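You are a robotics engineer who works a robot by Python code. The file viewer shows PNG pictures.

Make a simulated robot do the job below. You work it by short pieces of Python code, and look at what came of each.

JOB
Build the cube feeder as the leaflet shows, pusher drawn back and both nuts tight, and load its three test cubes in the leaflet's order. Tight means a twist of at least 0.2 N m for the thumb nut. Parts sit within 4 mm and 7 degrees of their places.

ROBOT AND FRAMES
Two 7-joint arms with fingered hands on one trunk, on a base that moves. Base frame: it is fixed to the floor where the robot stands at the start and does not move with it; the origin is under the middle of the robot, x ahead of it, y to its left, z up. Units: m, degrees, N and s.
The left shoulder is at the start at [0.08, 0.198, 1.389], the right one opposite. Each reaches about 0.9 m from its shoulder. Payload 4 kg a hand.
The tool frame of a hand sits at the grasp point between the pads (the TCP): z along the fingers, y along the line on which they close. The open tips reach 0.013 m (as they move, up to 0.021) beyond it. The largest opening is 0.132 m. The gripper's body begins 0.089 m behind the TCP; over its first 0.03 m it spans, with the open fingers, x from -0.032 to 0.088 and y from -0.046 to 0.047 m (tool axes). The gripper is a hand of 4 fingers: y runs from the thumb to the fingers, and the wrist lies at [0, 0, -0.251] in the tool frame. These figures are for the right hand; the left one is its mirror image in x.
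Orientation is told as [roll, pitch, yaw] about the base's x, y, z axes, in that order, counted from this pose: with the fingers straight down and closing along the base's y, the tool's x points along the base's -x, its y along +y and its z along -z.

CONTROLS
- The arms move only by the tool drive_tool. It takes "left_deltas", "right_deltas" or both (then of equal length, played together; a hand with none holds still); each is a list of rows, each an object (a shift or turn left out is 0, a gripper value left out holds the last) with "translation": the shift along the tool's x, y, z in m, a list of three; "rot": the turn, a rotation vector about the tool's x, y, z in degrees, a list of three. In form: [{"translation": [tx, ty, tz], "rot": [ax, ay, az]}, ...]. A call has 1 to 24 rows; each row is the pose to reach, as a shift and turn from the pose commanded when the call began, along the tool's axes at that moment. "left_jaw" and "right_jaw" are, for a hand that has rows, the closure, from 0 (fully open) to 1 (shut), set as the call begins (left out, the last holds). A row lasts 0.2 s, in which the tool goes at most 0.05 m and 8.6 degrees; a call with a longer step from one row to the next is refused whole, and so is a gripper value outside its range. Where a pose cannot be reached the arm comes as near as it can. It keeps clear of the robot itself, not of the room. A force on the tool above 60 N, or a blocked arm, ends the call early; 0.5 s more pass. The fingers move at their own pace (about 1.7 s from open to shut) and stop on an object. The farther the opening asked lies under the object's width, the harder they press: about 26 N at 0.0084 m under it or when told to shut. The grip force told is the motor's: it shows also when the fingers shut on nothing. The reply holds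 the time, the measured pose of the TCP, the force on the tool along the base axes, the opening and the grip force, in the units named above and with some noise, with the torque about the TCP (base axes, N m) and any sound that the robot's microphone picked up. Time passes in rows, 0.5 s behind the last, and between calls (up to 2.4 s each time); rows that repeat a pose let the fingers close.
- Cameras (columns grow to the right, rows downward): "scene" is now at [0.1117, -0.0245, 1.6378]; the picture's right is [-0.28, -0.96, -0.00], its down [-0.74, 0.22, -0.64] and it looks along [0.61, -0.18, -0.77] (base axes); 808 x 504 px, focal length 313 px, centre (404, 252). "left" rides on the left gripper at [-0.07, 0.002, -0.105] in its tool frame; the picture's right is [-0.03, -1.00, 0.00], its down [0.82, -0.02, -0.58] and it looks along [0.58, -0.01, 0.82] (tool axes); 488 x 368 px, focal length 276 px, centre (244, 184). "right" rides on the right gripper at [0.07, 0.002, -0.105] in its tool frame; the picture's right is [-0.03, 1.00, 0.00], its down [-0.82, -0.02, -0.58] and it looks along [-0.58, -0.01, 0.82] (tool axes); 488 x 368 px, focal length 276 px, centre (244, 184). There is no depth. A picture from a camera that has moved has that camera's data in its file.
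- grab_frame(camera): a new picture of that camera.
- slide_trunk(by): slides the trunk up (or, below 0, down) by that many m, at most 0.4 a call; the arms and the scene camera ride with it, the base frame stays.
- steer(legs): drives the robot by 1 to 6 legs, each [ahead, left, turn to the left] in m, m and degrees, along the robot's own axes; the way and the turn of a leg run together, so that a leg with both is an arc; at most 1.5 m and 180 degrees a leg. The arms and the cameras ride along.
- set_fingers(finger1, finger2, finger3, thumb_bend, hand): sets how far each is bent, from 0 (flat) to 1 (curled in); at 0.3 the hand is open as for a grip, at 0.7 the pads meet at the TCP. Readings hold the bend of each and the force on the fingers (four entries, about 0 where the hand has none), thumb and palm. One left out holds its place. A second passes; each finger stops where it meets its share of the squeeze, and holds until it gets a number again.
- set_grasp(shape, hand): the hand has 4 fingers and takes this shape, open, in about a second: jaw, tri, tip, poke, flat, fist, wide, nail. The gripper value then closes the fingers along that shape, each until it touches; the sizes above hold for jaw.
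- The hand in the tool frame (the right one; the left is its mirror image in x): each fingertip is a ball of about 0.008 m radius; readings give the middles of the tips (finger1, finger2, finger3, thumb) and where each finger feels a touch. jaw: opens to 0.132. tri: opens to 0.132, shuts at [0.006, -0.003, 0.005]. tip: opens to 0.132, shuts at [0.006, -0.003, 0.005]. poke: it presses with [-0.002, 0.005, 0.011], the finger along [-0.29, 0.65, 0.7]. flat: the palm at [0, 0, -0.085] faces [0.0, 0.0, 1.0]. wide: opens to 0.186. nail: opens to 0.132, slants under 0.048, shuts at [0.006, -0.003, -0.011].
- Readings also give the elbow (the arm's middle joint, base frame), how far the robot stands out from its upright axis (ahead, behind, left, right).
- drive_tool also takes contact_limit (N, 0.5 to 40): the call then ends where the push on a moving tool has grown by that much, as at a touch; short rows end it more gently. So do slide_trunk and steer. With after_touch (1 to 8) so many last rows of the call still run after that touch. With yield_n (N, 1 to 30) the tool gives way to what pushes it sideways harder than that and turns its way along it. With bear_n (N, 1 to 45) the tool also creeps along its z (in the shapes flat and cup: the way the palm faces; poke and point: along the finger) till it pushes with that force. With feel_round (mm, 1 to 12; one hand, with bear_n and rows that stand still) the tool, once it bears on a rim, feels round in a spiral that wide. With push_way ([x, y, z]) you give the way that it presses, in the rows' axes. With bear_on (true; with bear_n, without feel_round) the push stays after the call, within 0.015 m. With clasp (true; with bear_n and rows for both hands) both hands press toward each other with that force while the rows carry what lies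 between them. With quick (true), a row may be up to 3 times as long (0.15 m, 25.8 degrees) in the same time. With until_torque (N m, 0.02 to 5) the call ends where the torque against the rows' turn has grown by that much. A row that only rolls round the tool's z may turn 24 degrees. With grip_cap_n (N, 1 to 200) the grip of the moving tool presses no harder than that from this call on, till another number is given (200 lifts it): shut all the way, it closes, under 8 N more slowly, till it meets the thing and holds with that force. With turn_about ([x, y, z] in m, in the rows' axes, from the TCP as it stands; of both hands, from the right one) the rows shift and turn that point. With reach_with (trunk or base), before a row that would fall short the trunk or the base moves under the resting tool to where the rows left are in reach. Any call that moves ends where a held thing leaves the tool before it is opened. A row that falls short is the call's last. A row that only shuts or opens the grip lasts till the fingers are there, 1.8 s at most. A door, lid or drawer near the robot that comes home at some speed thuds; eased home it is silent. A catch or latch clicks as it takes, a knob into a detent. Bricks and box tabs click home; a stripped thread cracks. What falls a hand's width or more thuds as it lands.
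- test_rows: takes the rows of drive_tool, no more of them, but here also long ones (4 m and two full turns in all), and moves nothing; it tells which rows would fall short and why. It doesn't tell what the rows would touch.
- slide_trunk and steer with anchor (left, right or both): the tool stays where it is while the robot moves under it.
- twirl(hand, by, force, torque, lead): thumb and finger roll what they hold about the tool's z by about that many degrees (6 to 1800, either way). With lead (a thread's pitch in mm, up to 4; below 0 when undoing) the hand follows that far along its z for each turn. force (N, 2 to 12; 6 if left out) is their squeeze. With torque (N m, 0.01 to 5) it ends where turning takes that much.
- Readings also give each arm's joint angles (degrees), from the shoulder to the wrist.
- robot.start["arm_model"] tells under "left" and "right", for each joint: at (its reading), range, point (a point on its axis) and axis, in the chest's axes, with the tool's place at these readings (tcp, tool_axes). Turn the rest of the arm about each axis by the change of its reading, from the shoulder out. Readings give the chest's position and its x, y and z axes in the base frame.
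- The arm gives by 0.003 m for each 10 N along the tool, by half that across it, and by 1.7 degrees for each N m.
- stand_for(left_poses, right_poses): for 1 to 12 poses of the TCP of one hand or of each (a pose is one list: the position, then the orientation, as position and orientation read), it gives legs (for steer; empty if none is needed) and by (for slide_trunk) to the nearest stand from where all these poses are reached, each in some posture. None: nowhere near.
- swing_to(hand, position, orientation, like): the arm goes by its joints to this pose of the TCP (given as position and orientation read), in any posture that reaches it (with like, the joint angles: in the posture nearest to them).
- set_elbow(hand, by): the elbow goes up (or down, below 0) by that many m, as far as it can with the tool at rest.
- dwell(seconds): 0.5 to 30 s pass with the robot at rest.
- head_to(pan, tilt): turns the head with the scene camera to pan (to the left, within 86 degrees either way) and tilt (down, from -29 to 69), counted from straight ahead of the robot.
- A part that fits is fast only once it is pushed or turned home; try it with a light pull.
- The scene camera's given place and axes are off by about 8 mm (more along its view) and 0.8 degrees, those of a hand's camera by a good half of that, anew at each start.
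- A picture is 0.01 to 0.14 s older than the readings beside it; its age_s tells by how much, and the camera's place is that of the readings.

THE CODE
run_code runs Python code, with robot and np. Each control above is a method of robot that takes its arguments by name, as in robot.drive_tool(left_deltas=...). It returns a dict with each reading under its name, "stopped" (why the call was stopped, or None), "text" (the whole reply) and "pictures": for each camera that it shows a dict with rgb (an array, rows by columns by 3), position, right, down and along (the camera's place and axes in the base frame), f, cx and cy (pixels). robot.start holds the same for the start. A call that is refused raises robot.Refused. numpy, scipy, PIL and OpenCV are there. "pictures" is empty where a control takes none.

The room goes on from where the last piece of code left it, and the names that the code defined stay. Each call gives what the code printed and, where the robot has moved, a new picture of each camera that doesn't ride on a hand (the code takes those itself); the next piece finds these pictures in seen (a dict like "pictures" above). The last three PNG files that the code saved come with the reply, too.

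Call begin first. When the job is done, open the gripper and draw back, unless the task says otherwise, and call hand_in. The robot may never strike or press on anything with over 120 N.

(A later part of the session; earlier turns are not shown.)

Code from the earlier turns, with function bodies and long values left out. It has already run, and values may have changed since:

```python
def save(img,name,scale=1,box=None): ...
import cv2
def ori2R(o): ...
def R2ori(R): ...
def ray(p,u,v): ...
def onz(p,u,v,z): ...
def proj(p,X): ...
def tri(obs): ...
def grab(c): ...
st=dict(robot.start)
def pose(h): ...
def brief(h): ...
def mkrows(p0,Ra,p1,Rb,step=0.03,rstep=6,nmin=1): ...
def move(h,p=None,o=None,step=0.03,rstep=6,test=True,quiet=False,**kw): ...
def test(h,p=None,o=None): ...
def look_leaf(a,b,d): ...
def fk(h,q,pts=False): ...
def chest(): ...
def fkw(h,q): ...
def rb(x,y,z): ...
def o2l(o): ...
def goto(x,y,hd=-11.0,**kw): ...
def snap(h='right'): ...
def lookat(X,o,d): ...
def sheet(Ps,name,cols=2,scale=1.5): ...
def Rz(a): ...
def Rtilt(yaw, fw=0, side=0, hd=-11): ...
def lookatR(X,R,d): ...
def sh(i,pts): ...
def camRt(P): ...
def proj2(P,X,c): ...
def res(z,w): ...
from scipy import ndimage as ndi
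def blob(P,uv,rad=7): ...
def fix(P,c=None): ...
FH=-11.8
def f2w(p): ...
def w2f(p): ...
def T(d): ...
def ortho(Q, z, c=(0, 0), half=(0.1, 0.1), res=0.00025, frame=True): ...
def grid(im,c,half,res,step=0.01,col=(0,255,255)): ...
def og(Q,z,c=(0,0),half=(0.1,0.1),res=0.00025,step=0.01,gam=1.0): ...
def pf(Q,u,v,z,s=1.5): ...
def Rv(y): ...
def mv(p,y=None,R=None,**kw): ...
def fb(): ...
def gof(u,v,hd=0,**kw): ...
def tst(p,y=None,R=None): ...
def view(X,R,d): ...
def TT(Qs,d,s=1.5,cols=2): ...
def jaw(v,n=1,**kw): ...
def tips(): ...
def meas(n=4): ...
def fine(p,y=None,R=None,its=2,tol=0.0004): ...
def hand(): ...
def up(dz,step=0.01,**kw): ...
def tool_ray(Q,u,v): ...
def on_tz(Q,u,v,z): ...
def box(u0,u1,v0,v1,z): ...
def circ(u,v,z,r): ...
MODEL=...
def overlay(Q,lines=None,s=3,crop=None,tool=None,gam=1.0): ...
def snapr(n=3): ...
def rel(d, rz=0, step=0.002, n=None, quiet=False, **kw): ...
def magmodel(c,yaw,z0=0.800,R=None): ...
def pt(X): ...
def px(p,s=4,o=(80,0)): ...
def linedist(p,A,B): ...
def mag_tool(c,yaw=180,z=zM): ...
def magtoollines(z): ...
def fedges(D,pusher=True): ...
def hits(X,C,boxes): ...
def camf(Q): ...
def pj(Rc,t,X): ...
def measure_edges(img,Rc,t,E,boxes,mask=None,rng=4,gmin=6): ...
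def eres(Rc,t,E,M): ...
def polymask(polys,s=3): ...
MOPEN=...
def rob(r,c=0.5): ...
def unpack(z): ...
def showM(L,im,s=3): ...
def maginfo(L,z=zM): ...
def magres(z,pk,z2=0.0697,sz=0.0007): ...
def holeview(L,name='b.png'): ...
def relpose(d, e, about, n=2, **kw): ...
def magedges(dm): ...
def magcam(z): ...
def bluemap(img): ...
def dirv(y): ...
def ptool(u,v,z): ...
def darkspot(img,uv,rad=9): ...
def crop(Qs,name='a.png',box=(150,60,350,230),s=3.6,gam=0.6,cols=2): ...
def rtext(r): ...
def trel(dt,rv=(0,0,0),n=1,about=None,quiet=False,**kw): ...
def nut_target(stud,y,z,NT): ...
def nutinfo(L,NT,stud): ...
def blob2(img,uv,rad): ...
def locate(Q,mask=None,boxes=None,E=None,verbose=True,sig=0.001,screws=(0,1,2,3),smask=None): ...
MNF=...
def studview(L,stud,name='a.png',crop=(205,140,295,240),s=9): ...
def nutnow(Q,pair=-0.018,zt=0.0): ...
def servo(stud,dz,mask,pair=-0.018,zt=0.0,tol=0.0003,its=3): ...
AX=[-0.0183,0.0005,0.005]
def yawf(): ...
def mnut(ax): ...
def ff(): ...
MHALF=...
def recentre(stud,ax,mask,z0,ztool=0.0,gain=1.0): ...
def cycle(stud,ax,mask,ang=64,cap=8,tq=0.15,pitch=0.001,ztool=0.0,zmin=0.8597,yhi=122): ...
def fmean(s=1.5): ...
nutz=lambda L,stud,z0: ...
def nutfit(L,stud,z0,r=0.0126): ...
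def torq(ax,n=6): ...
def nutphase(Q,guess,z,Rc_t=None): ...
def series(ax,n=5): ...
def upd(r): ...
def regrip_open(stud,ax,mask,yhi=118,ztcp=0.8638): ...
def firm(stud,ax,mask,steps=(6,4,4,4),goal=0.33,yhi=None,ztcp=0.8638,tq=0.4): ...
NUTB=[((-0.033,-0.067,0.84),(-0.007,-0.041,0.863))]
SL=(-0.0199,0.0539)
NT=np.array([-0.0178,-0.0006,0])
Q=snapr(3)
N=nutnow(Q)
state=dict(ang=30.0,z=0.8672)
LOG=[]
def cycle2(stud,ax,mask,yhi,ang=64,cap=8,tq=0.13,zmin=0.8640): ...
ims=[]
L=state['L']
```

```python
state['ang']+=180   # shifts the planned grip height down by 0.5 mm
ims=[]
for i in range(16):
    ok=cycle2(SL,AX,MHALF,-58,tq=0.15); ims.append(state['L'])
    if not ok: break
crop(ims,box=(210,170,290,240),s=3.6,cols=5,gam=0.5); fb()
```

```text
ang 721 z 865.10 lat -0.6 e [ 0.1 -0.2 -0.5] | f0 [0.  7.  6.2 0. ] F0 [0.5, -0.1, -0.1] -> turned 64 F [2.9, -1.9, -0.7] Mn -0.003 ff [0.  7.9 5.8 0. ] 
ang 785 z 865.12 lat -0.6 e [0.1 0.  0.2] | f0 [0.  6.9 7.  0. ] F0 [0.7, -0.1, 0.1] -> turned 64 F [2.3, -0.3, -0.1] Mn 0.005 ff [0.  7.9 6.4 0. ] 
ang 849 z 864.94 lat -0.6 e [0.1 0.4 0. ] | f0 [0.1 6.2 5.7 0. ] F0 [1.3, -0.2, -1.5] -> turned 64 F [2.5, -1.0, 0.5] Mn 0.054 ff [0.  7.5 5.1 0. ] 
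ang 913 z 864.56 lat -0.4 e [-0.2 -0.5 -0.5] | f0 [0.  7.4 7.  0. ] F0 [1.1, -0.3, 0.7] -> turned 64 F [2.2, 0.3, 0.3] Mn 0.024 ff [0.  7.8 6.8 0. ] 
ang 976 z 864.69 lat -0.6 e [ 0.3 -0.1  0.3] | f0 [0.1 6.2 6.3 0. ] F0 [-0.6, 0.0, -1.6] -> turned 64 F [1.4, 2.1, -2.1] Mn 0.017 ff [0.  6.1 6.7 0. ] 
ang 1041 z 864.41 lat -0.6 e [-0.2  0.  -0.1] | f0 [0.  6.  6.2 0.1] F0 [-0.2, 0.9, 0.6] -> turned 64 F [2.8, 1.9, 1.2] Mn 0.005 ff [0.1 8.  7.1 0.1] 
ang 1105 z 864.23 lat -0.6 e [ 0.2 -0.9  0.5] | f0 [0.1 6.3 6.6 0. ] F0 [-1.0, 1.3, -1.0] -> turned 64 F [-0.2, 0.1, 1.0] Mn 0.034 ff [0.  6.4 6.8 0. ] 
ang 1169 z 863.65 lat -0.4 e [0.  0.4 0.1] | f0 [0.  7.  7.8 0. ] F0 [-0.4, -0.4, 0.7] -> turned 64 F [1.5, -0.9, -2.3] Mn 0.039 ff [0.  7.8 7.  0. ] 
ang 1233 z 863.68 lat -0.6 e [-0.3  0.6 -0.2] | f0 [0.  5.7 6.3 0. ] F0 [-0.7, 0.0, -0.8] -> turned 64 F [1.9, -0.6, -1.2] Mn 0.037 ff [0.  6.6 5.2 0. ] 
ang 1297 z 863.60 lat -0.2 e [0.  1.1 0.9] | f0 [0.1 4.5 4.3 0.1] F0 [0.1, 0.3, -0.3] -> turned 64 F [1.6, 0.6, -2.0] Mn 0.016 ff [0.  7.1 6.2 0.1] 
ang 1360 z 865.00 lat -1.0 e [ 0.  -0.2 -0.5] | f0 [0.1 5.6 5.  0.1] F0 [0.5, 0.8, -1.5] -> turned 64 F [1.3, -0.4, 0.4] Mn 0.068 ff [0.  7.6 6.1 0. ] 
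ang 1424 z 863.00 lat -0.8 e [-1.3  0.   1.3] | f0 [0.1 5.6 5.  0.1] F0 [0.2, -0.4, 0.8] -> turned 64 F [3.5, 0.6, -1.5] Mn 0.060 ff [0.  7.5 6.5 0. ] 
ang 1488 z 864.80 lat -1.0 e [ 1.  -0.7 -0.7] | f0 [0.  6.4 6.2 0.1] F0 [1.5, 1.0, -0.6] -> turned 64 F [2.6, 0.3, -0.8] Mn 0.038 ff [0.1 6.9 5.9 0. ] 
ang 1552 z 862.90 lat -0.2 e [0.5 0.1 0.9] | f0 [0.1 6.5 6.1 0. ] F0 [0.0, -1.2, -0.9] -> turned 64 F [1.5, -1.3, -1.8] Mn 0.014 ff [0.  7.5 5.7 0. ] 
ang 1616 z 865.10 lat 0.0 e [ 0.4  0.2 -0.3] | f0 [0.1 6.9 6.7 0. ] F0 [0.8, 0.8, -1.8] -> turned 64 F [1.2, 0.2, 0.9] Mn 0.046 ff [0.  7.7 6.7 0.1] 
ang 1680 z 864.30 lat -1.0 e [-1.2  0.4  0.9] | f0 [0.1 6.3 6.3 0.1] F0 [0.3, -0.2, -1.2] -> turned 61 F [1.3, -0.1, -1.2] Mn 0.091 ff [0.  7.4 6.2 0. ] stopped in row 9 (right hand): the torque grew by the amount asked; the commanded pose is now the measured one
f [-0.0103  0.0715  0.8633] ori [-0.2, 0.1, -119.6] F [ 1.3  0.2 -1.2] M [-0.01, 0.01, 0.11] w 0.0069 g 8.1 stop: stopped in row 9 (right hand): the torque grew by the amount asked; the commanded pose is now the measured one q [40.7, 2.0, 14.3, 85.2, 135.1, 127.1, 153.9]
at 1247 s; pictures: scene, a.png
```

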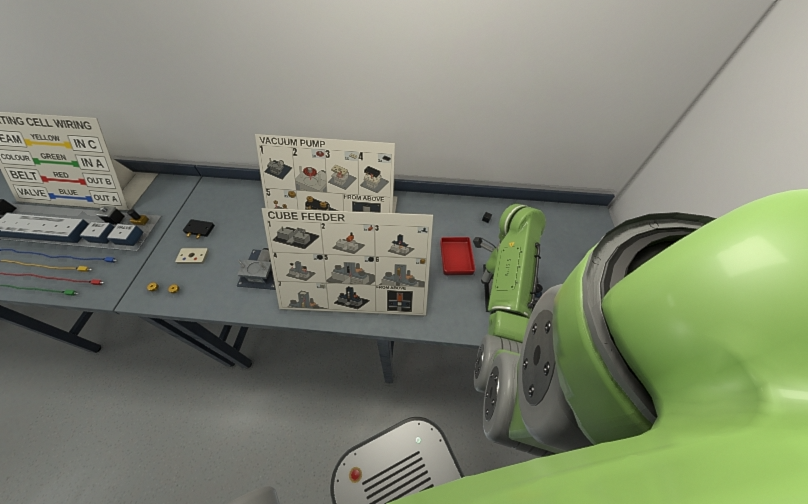

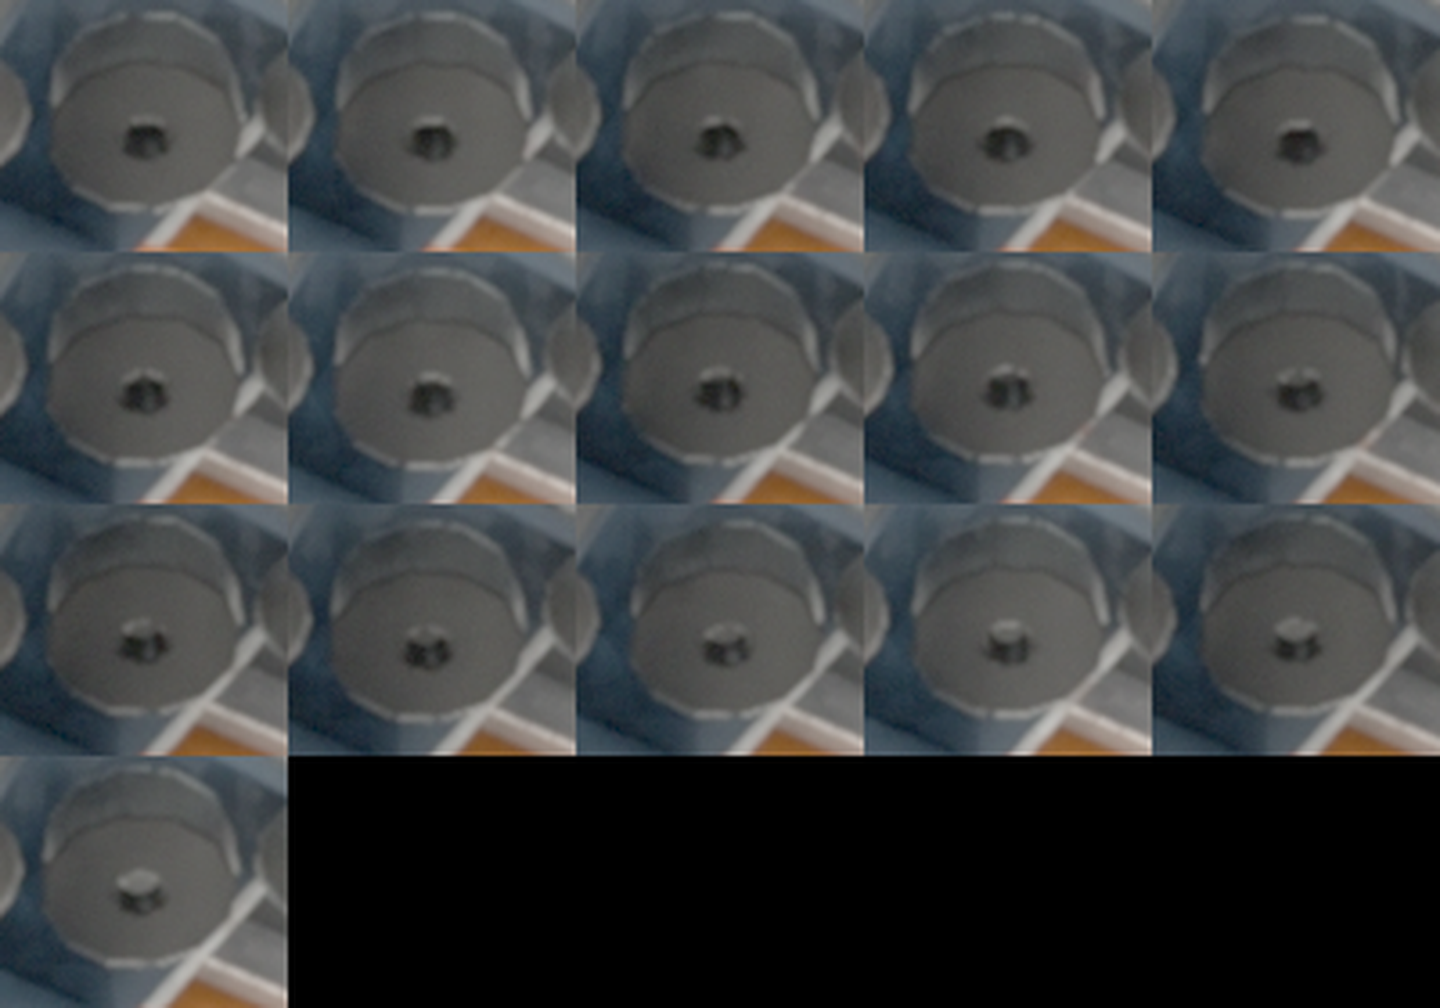

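```python
def firm(stud,ax,mask,yhi,steps=(6,4,4,4),goal=0.3,ztcp=0.8638,tq=0.4):
    jaw(0.77)
    trel([0,0,0],[0,0,-(yhi-yawf())],n=max(1,int(np.ceil(abs(yhi-yawf())/7))),about=ax,quiet=True)
    for i in range(3):
        L=locate(fix(snap()),mask,verbose=False); ph,c,ap=nutphase(L,stud,0.8628)
        a=w2f(L['tcp']+L['R']@np.array([ax[0],ax[1],0]))
        c=0.5*(c/1000+np.array(stud))
        e=np.r_[c-a[:2],ztcp-0.5*(w2f(L['tcp'])[2]+st['right_position'][2])]
        print('phase',ph,'centre',np.round(c*1000,1),'e',np.round(e*1000,1),'yaw',round(yawf(),1),round(yawf()%30,1),ff())
        if i==2 or np.abs(e).max()<0.0005: break
        rel(e*0.8,n=1,quiet=True)
    jaw(1.0,n=1,grip_cap_n=8); jaw(1.0,n=4,grip_cap_n=200); print('gripped',round(yawf(),1),torq(ax,3),ff(),st['right_touch'])
    Q0=grab('right'); Q1=Q0
    if max(abs(t[1]) for t in st['right_touch'] if t)<0.016:
      for a in steps:
        r=trel([0,0,0],[0,0,a],n=max(2,int(a/2)),about=ax,quiet=True,until_torque=tq); m0=mnut(ax); sr=series(ax,4); Q1=grab('right')
        print(round(yawf(),1),round(yawf()%30,1),round(m0,3),sr,np.round(Rz(FH).T@st['right_mean force'],1),ff(),nutphase(fix(Q1),stud,0.8628),r['stopped'] or '')
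        if np.mean(sr)>goal or r['stopped'] or np.linalg.norm(st['right_mean force'][:2])>7: break
    crop([Q0,Q1],box=(190,150,310,250),s=5,gam=0.5)
firm(SL,AX,MHALF,-58,steps=(10,8,8,8,6,6,6,6))
```

```text
phase 7.4 centre [-20.1  53.8] e [-0.1  0.3 -0.5] yaw -58.1 1.9 [0.  0.  0.  0.1]
gripped -58.0 (0.034, 0.033, array([-0.1,  0.1, -1.4])) [ 0.  23.3 23.5  0. ] [None, [-0.0183, 0.0123, 0.0058], [-0.0184, -0.0123, 0.0045], None]
-67.6 22.4 0.14 [0.158, 0.132, 0.111, 0.136] [-0.3  0.  -1.6] [ 0.  24.4 24.5  0. ] (np.float64(24.8), array([-19.4,  53.4]), np.float64(12.55)) 
-75.7 14.3 0.038 [0.028, 0.056, 0.067, 0.05] [-1.7  4.2 -1.4] [ 0.2 23.1 22.1  0. ] (np.float64(2.1), array([-17.3,  52.7]), np.float64(12.75)) 
-83.6 6.4 0.107 [0.148, 0.158, 0.117, 0.108] [-1.9  6.9 -2. ] [ 0.1 24.2 22.9  0. ] (np.float64(26.4), array([-20.4,  53. ]), np.float64(12.49))
at 1266 s; pictures: scene, a.png
```

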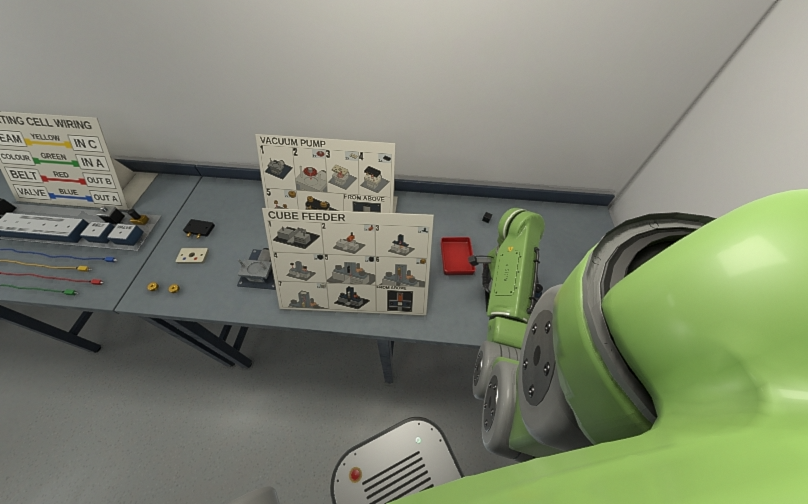

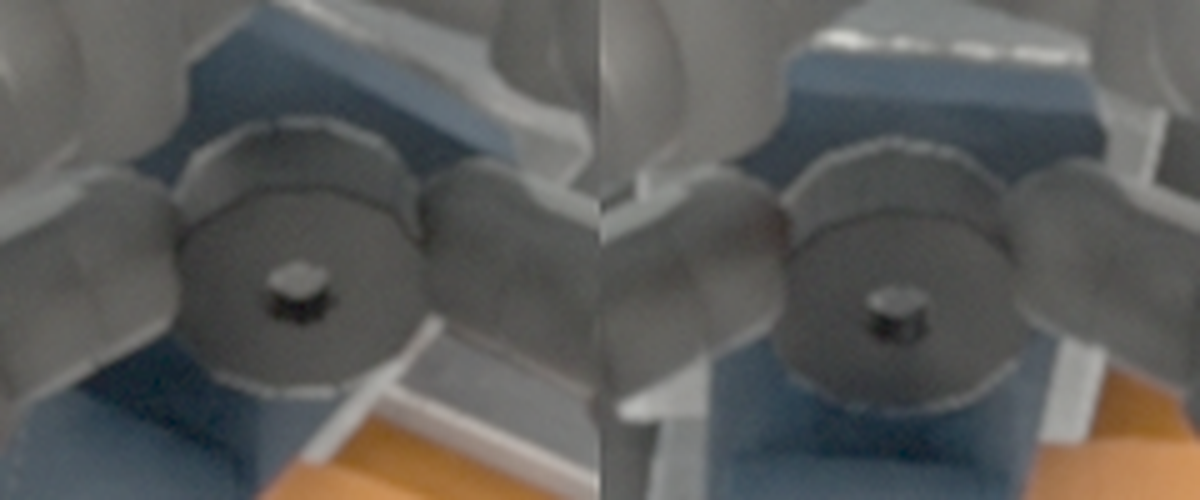

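```python
def nutphase2(Q,stud,ztop=0.8628):
    Rc,t=camf(Q); f=Q['rgb'].astype(float)
    g=ndi.gaussian_filter(np.sqrt(f.mean(2)),0.5)
    c0=np.array(stud); tow=np.degrees(np.arctan2(*(t[:2]-c0)[::-1]))
    ang=np.arange(0,360,3.0); dd=np.abs((ang-tow+180)%360-180)
    def rim(z,sel,sign,lo=0.0105,hi=0.015):
        out=[]; rs=np.arange(lo,hi,0.0001)
        for a in ang[sel]:
            X=np.c_[c0[0]+rs*np.cos(np.radians(a)),c0[1]+rs*np.sin(np.radians(a)),np.full_like(rs,z)]
            p=pj(Rc,t,X)-.5; pr=ndi.map_coordinates(g,[p[:,1],p[:,0]],order=3,prefilter=False)
            gr=sign*(pr[:-6]-pr[6:]) if sign else np.abs(pr[:-6]-pr[6:]); i=gr.argmax()
            w=np.clip(gr-0.6*gr[i],0,None)*(np.abs(np.arange(len(gr))-i)<8); out.append(((w*rs[3:-3]).sum()/(w.sum()+1e-9),gr[i]))
        return ang[sel],np.array(out)
    res=[]
    for z,sel,sg in ((ztop-0.0098,dd<62,1),(ztop,dd<62,-1),(ztop,dd>125,0)):
        a,o=rim(z,sel,sg); r=o[:,0]; best=[]
        for ph in np.arange(0,30,0.5):
            poly=0.0125/np.cos(np.radians((a-ph+15)%30-15))
            A=np.c_[np.ones_like(a),np.cos(np.radians(a)),np.sin(np.radians(a))]; w=np.ones_like(a)
            for _ in range(4):
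                x=np.linalg.lstsq(A*w[:,None],(r-poly)*w,rcond=None)[0]; e=r-poly-A@x; w=1/np.sqrt(1+(e/0.00015)**2)
            best.append(np.log1p((e/0.00015)**2).mean())
        res.append(np.array(best))
    phs=np.arange(0,30,0.5)
    return float(phs[np.sum(res,0).argmin()]),[(float(phs[b.argmin()]),round(float(b.max()-b.min()),2)) for b in res]
jaw(0.77)
Q=snapr(1); L=locate(Q,MHALF); print(nutphase2(L,SL), yawf())
def phaseview(L,stud,ph,name='a.png'):
    ims=[]
    for z in (0.853,0.8628):
        im=ortho(L,z,stud,(0.018,0.018),0.00005); im=np.clip(255*((im/255.)**0.5-0.25)*2,0,255).astype(np.uint8)
        for k in range(12):
            a=np.radians(ph+15+30*k); p=lambda r:(int(360-r*np.sin(a)/0.00005),int(360-r*np.cos(a)/0.00005))
            cv2.line(im,p(0.0145),p(0.017),(0,255,0),1)
        ims.append(im)
    save(np.hstack(ims),name)
phaseview(L,SL,nutphase2(L,SL)[0])
```

```text
located: n 68 screws [] shift [-0.05 -0.24 -2.08  0.09  0.01 -0.11]
(26.0, [(28.0, 0.5), (1.5, 0.26), (15.5, 0.51)]) -83.4
at 1269 s; pictures: scene, a.png
```

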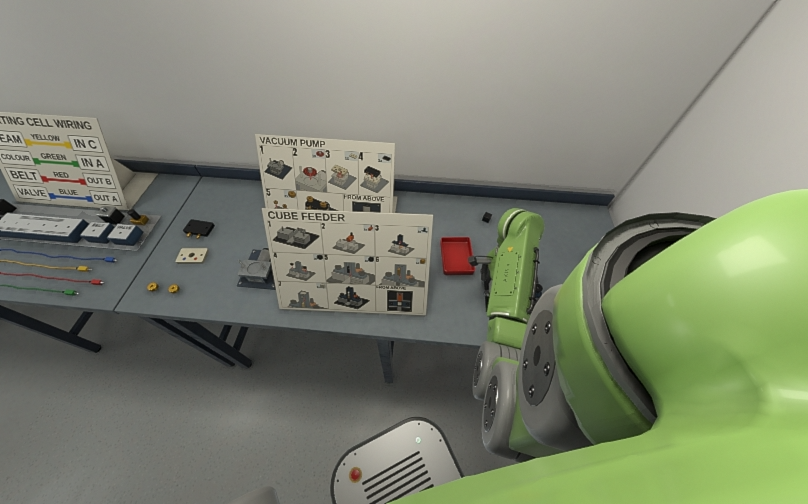

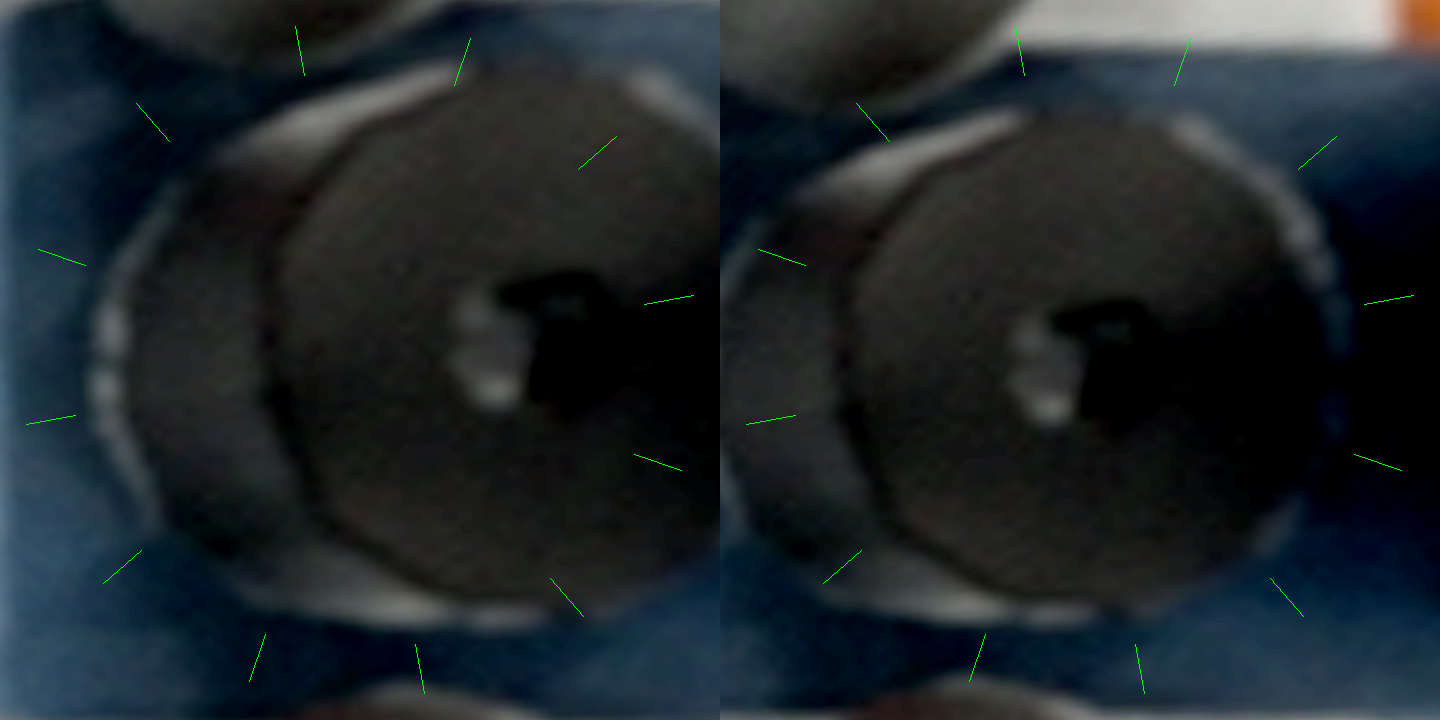

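```python
def ph2(Q,stud):
    _,l=nutphase2(Q,stud); return l[0][0],l[1][0]
nutphase_old=nutphase
def nutphase(Q,stud,z):
    _,c,ap=nutphase_old(Q,stud,z); return ph2(Q,c/1000 if np.linalg.norm(c/1000-stud)<0.0015 else stud),c,ap
firm(SL,AX,MHALF,-61,steps=(6,4,4,4,4,4,4,4,4,4,4))
```

```text
phase (28.0, 26.0) centre [-20.1  53.9] e [-0.7  0.7  0.3] yaw -61.4 28.6 [0.1 0.  0.1 0. ]
phase (29.5, 26.0) centre [-19.9  53.1] e [ 0.4 -0.6 -0.2] yaw -61.4 28.6 [0.1 0.1 0.  0. ]
phase (28.0, 25.5) centre [-20.  54.] e [ 0.2  0.2 -0.3] yaw -61.4 28.6 [0.1 0.  0.  0. ]
gripped -61.5 (-0.026, -0.027, array([-0.2,  0.2, -1.9])) [ 0.1 22.9 23.   0. ] [None, [-0.0177, 0.0145, 0.0051], [-0.0189, -0.0122, 0.0049], None]
-67.3 22.7 0.126 [0.176, 0.124, 0.147, 0.125] [-1.6  1.7 -1.4] [ 0.  23.7 24.4  0. ] ((28.5, 25.0), array([-20. ,  52.9]), np.float64(12.47)) 
-71.2 18.8 0.175 [0.15, 0.196, 0.189, 0.178] [-1.3  2.1 -1.9] [ 0.1 23.9 24.6  0. ] ((25.0, 22.5), array([-19.4,  52.4]), np.float64(12.64)) 
-75.2 14.8 0.184 [0.18, 0.163, 0.141, 0.169] [-0.6  2.3 -2.3] [ 0.  24.2 24.3  0. ] ((17.0, 14.0), array([-18.7,  52.2]), np.float64(12.51)) 
-78.9 11.1 0.189 [0.148, 0.181, 0.165, 0.175] [-0.7  1.9 -1.9] [ 0.  24.2 24.3  0.1] ((16.5, 10.0), array([-19.9,  52.3]), np.float64(12.67)) 
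-83.1 6.9 0.205 [0.199, 0.203, 0.219, 0.202] [ 0.2  1.8 -1.5] [ 0.  24.5 24.4  0. ] ((14.0, 10.0), array([-20.9,  54. ]), np.float64(12.48)) 
-86.9 3.1 0.259 [0.213, 0.225, 0.227, 0.215] [ 0.2  0.4 -1.5] [ 0.  24.6 24.5  0.1] ((10.5, 14.0), array([-20.4,  51. ]), np.float64(12.52)) 
-90.8 29.2 0.225 [0.217, 0.205, 0.196, 0.252] [-0.1  1.7 -1.7] [ 0.  24.8 24.7  0. ] ((4.5, 2.5), array([-20.2,  54.4]), np.float64(12.44)) 
-94.9 25.1 0.235 [0.188, 0.2, 0.226, 0.207] [-0.3  2.1 -1.8] [ 0.1 24.8 24.9  0. ] ((4.0, 28.5), array([-19.3,  53.9]), np.float64(12.24)) 
-99.2 20.8 0.282 [0.264, 0.248, 0.23, 0.203] [ 0.7  2.4 -2.1] [ 0.1 25.  24.8  0.1] ((7.5, 25.5), array([-20.4,  53.4]), np.float64(12.59)) 
-103.2 16.8 0.281 [0.271, 0.269, 0.256, 0.201] [ 1.   2.3 -1.5] [ 0.1 25.3 25.   0. ] ((19.5, 17.0), array([-21.2,  53.5]), np.float64(13.07)) 
-107.3 12.7 0.144 [0.061, 0.067, 0.07, 0.04] [ 3.5  6.4 -1.5] [ 0.  24.4 21.6  0. ] ((20.0, 20.0), array([-20.4,  54. ]), np.float64(12.34))
at 1308 s; pictures: scene, a.png
```

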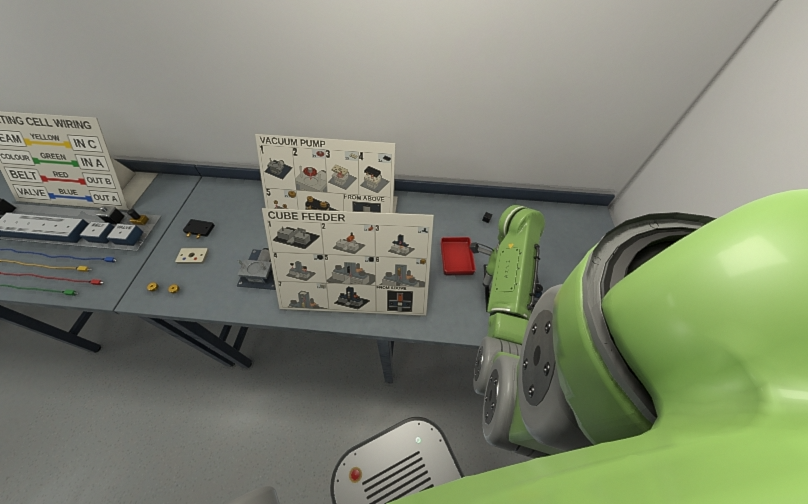

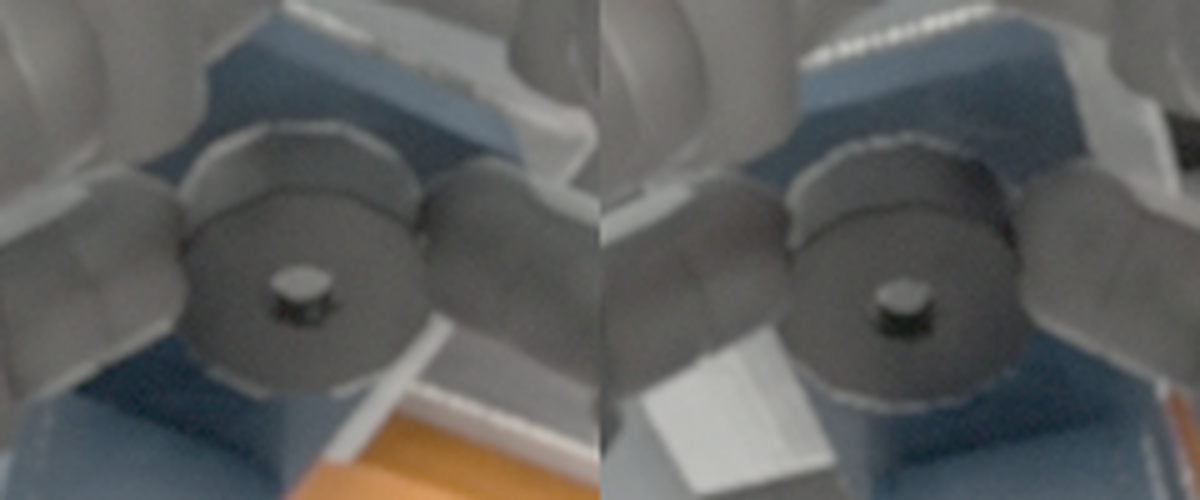

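```python
jaw(0.77); trel([0,0,0],[0,0,-(-62-yawf())],n=7,about=AX)
Q=snapr(1); L=locate(Q,MHALF); p_=ph2(L,SL); print(p_,yawf()); phaseview(L,SL,np.mean(p_),'b.png')
```

```text
f [-0.0285  0.072   0.8643] ori [0.2, 0.2, -62.2] F [-0.7 -1.2  0.5] M [-0.01, 0.01, 0.01] w 0.0311 g 0.1 stop: None q [41.3, -3.9, 19.9, 85.6, 135.3, 126.9, 96.1]
located: n 48 screws [(1, [0.0, 0.2])] shift [ 0.11 -0.77  0.07  0.02  0.07  0.14]
(29.0, 26.5) -62.3
at 1312 s; pictures: scene, b.png
```

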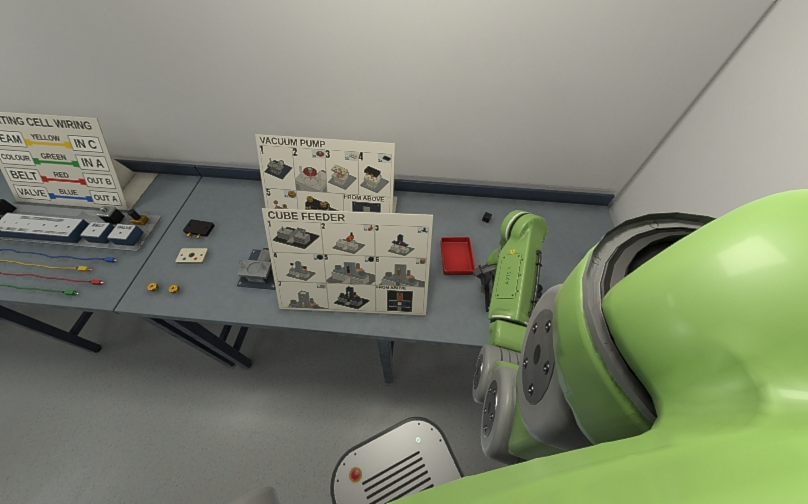

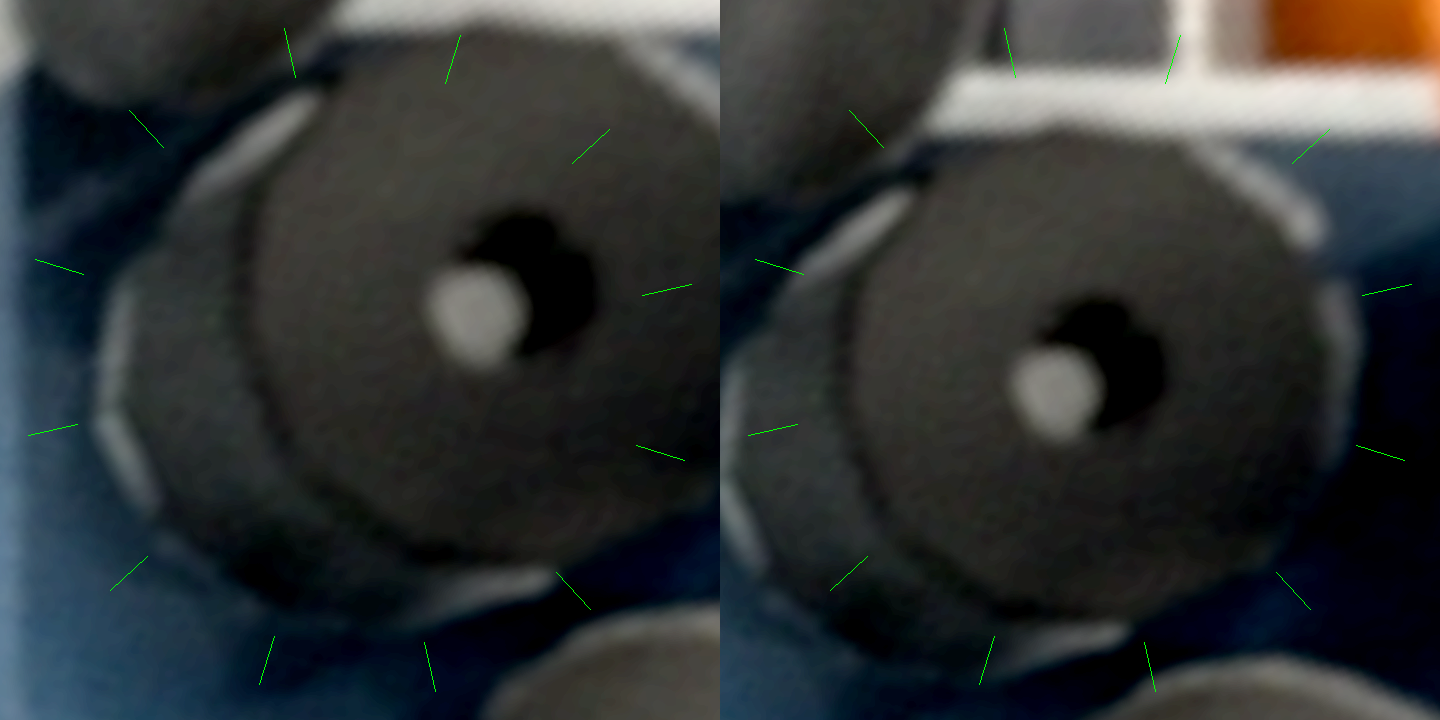

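```python
firm(SL,[-0.0178,0.0003,0.005],MHALF,-60,steps=(6,4,3,3,3,3,3),goal=0.295)
```

```text
phase (17.0, 26.0) centre [-20.1  54. ] e [0.4 0.4 0. ] yaw -60.0 0.0 [0.  0.1 0.  0. ]
gripped -60.1 (-0.059, -0.057, array([-0.3,  0.7, -2. ])) [ 0.  22.4 22.3  0. ] [None, [-0.0179, 0.0141, 0.0052], [-0.0192, -0.0121, 0.0043], None]
-65.6 24.4 0.128 [0.098, 0.101, 0.092, 0.111] [-0.7  0.  -2.2] [ 0.  22.  22.7  0. ] ((28.5, 19.5), array([-18.8,  52.9]), np.float64(12.57)) 
-69.3 20.7 0.2 [0.225, 0.187, 0.21, 0.181] [ 0.1 -0.3 -1.8] [ 0.  22.7 22.8  0. ] ((22.5, 22.0), array([-20.2,  53.3]), np.float64(12.7)) 
-72.4 17.6 0.229 [0.226, 0.27, 0.24, 0.2] [ 1.2  0.1 -1.1] [ 0.  24.  23.1  0. ] ((29.0, 17.0), array([-18.8,  53.3]), np.float64(12.72)) 
-75.2 14.8 0.283 [0.291, 0.28, 0.288, 0.28] [-0.   0.1 -1.8] [ 0.  23.7 24.1  0. ] ((28.0, 28.0), array([-21.5,  53. ]), np.float64(12.3)) 
-78.1 11.9 0.235 [0.276, 0.279, 0.308, 0.322] [-0.4 -1.2 -1.5] [ 0.  23.7 24.4  0.1] ((17.0, 17.0), array([-20.6,  54.6]), np.float64(12.39))
at 1332 s; pictures: scene, a.png
```

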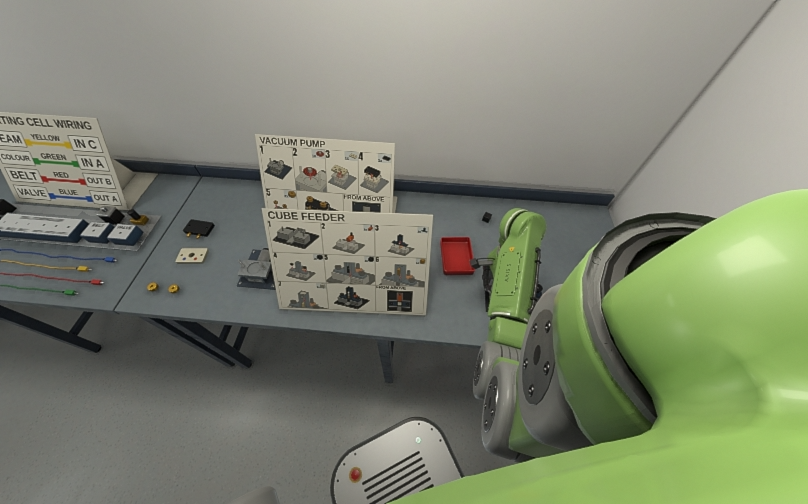

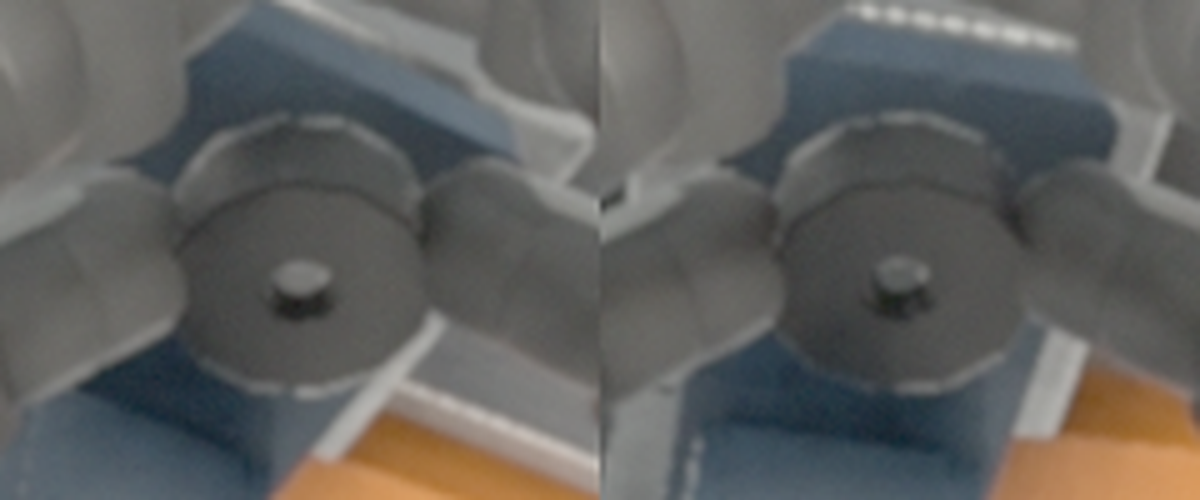

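```python
trel([0,0,0],[0,0,-5],n=2,about=AX)
jaw(0.76); jaw(0.68); up(0.03,0.008); rel([0,+0.03,0.08],step=0.02)
brief()
import inspect
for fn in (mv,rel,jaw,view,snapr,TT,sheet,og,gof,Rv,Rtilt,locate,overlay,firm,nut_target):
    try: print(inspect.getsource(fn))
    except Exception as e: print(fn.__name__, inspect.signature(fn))
```

```text
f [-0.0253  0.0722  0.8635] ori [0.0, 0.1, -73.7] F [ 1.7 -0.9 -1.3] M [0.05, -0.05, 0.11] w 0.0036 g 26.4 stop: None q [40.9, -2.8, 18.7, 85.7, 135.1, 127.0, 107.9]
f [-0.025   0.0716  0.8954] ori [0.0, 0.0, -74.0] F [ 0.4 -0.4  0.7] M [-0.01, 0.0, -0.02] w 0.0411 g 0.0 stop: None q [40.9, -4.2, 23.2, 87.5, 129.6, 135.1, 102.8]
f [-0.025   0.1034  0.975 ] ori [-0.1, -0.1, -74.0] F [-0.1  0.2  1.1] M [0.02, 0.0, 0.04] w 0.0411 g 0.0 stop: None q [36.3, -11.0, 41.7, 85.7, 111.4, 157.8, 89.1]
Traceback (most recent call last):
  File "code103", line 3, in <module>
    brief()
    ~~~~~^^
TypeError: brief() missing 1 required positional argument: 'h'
at 1337 s; pictures: scene
```

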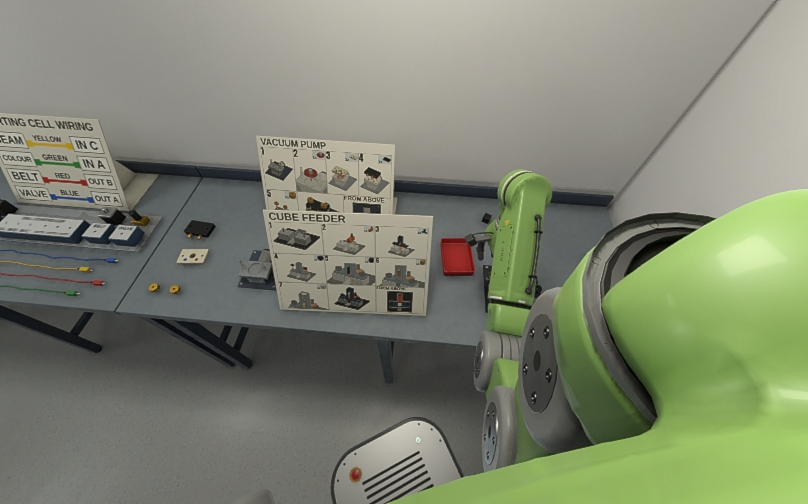

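```python
Q=snapr(2)
save(255*(Q['rgb']/255.)**0.7,'a.png',2)
S=seen['scene'] if 'scene' in seen else grab('scene')
S=grab('scene')
save(S['rgb'],'b.png',6,(255,200,445,325))
```

```text
at 1338 s; pictures: scene, a.png, b.png
```

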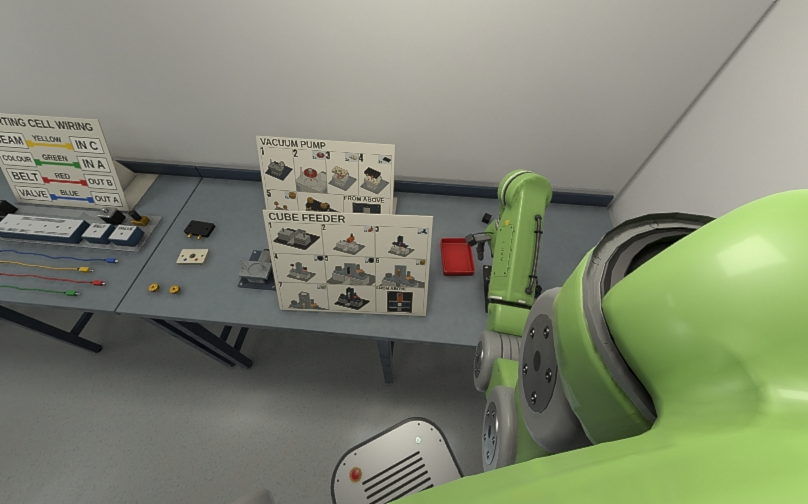

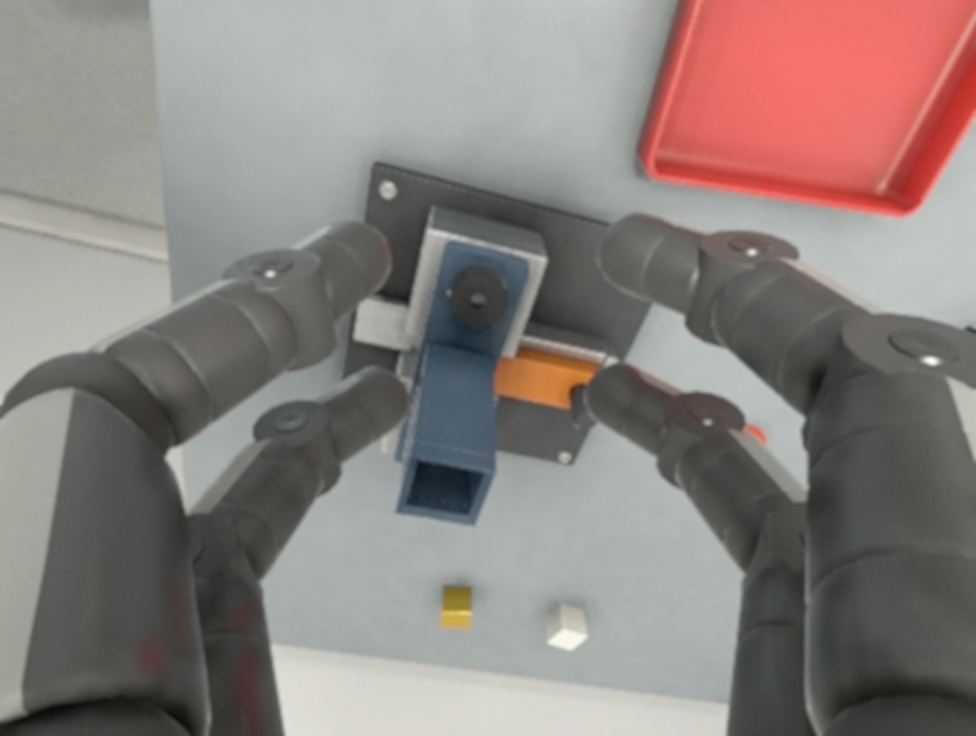

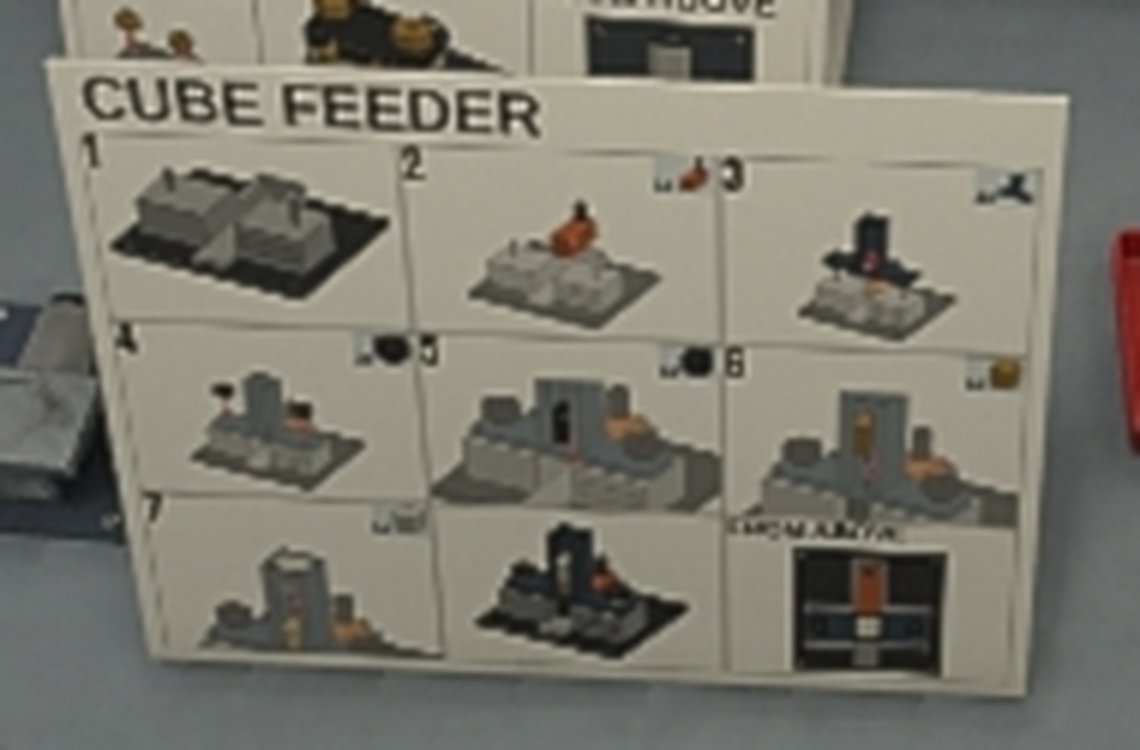

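```python
jaw(0.3,n=4)
Qa=snapr(2)
rel([0,-0.04,0.0],step=0.02)
Qb=snapr(2)
rel([0.0,-0.035,0.0],step=0.02)
Qc=snapr(2)
sheet([Qa,Qb,Qc],'a.png')
```

```text
f [-0.026   0.0612  0.9735] ori [0.0, 0.2, -73.9] F [-0.3 -0.5 -0.4] M [0.05, 0.01, 0.0] w 0.0896 g 0.1 stop: None q [42.5, -9.8, 41.9, 83.9, 112.8, 156.6, 84.1]
f [-0.0243  0.0259  0.9736] ori [0.1, 0.4, -74.0] F [-0.3  0.6  0.1] M [0.01, 0.0, 0.0] w 0.0896 g 0.1 stop: None q [47.7, -7.9, 41.3, 81.9, 114.2, 155.1, 80.3]
at 1345 s; pictures: scene, a.png
```

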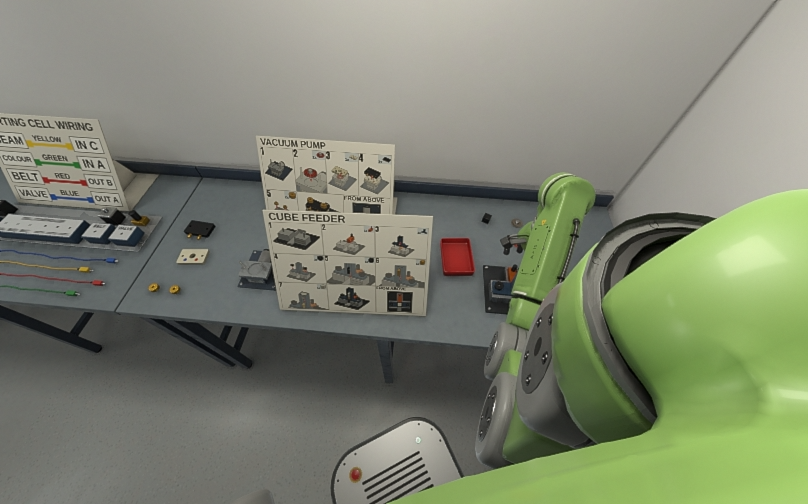

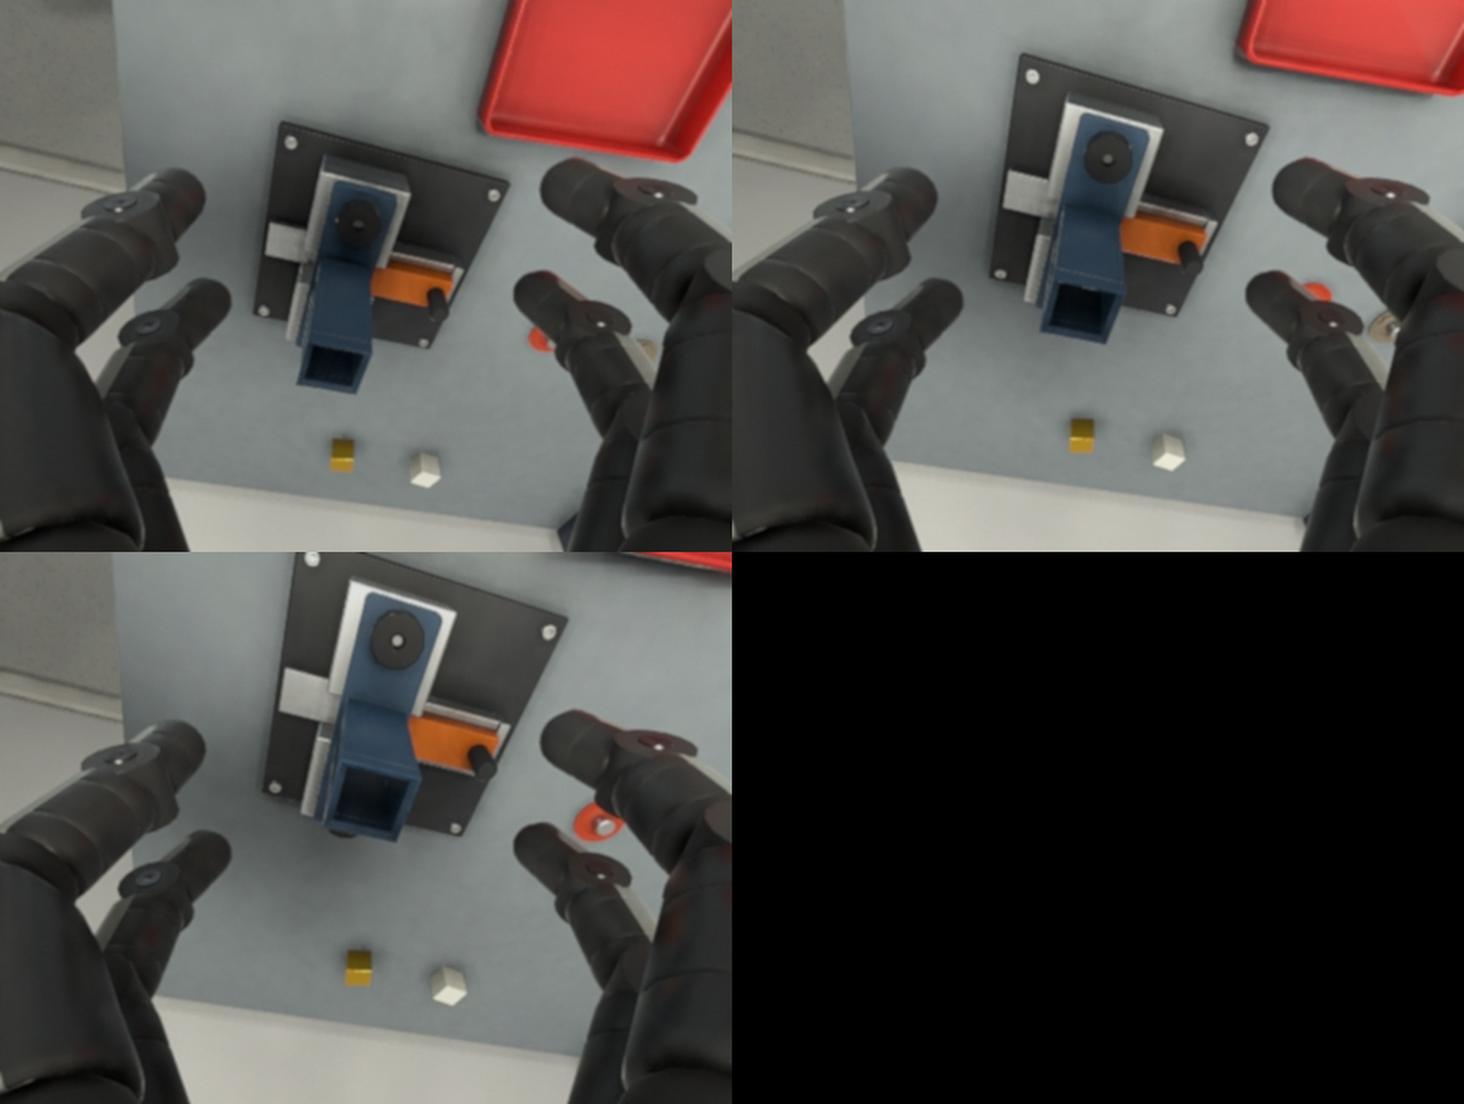

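```python
rel([0.0,-0.035,0.0],step=0.02)
Qd=snapr(2)
Ls=[locate(q,MOPEN) for q in (Qa,Qb,Qc,Qd)]
ims=[og(L,0.9235,(-0.02,0),(0.03,0.03),0.0001,0.005,0.5) for L in Ls]
save(np.vstack([np.hstack(ims[:2]),np.hstack(ims[2:])]),'a.png')
save(showM(Ls[3],overlay(Ls[3],gam=0.6)),'b.png')
```

```text
f [-0.0256 -0.0077  0.9743] ori [-0.1, 0.3, -73.9] F [-0.5  0.2 -0.2] M [0.0, 0.02, 0.0] w 0.0896 g 0.1 stop: None q [52.3, -5.6, 40.8, 79.6, 115.2, 153.8, 76.8]
located: n 133 screws [(0, [0.1, -0.1]), (1, [0.2, -0.0]), (3, [0.1, -0.2])] shift [ 0.93 -0.65  0.82  0.29 -0.05  0.1 ]
located: n 152 screws [(0, [0.1, -0.3]), (1, [0.1, 0.1]), (2, [0.0, -0.2]), (3, [0.1, -0.1])] shift [ 0.12 -1.    1.9   0.27 -0.02  0.02]
located: n 177 screws [(0, [0.2, -0.1]), (2, [0.1, -0.3]), (3, [-0.0, 0.2])] shift [ 0.58 -0.11  2.07  0.29 -0.   -0.01]
located: n 168 screws [(0, [0.3, 0.2]), (2, [-0.3, -0.2])] shift [ 1.22 -0.65  1.39  0.09  0.13 -0.02]
at 1346 s; pictures: scene, a.png, b.png
```

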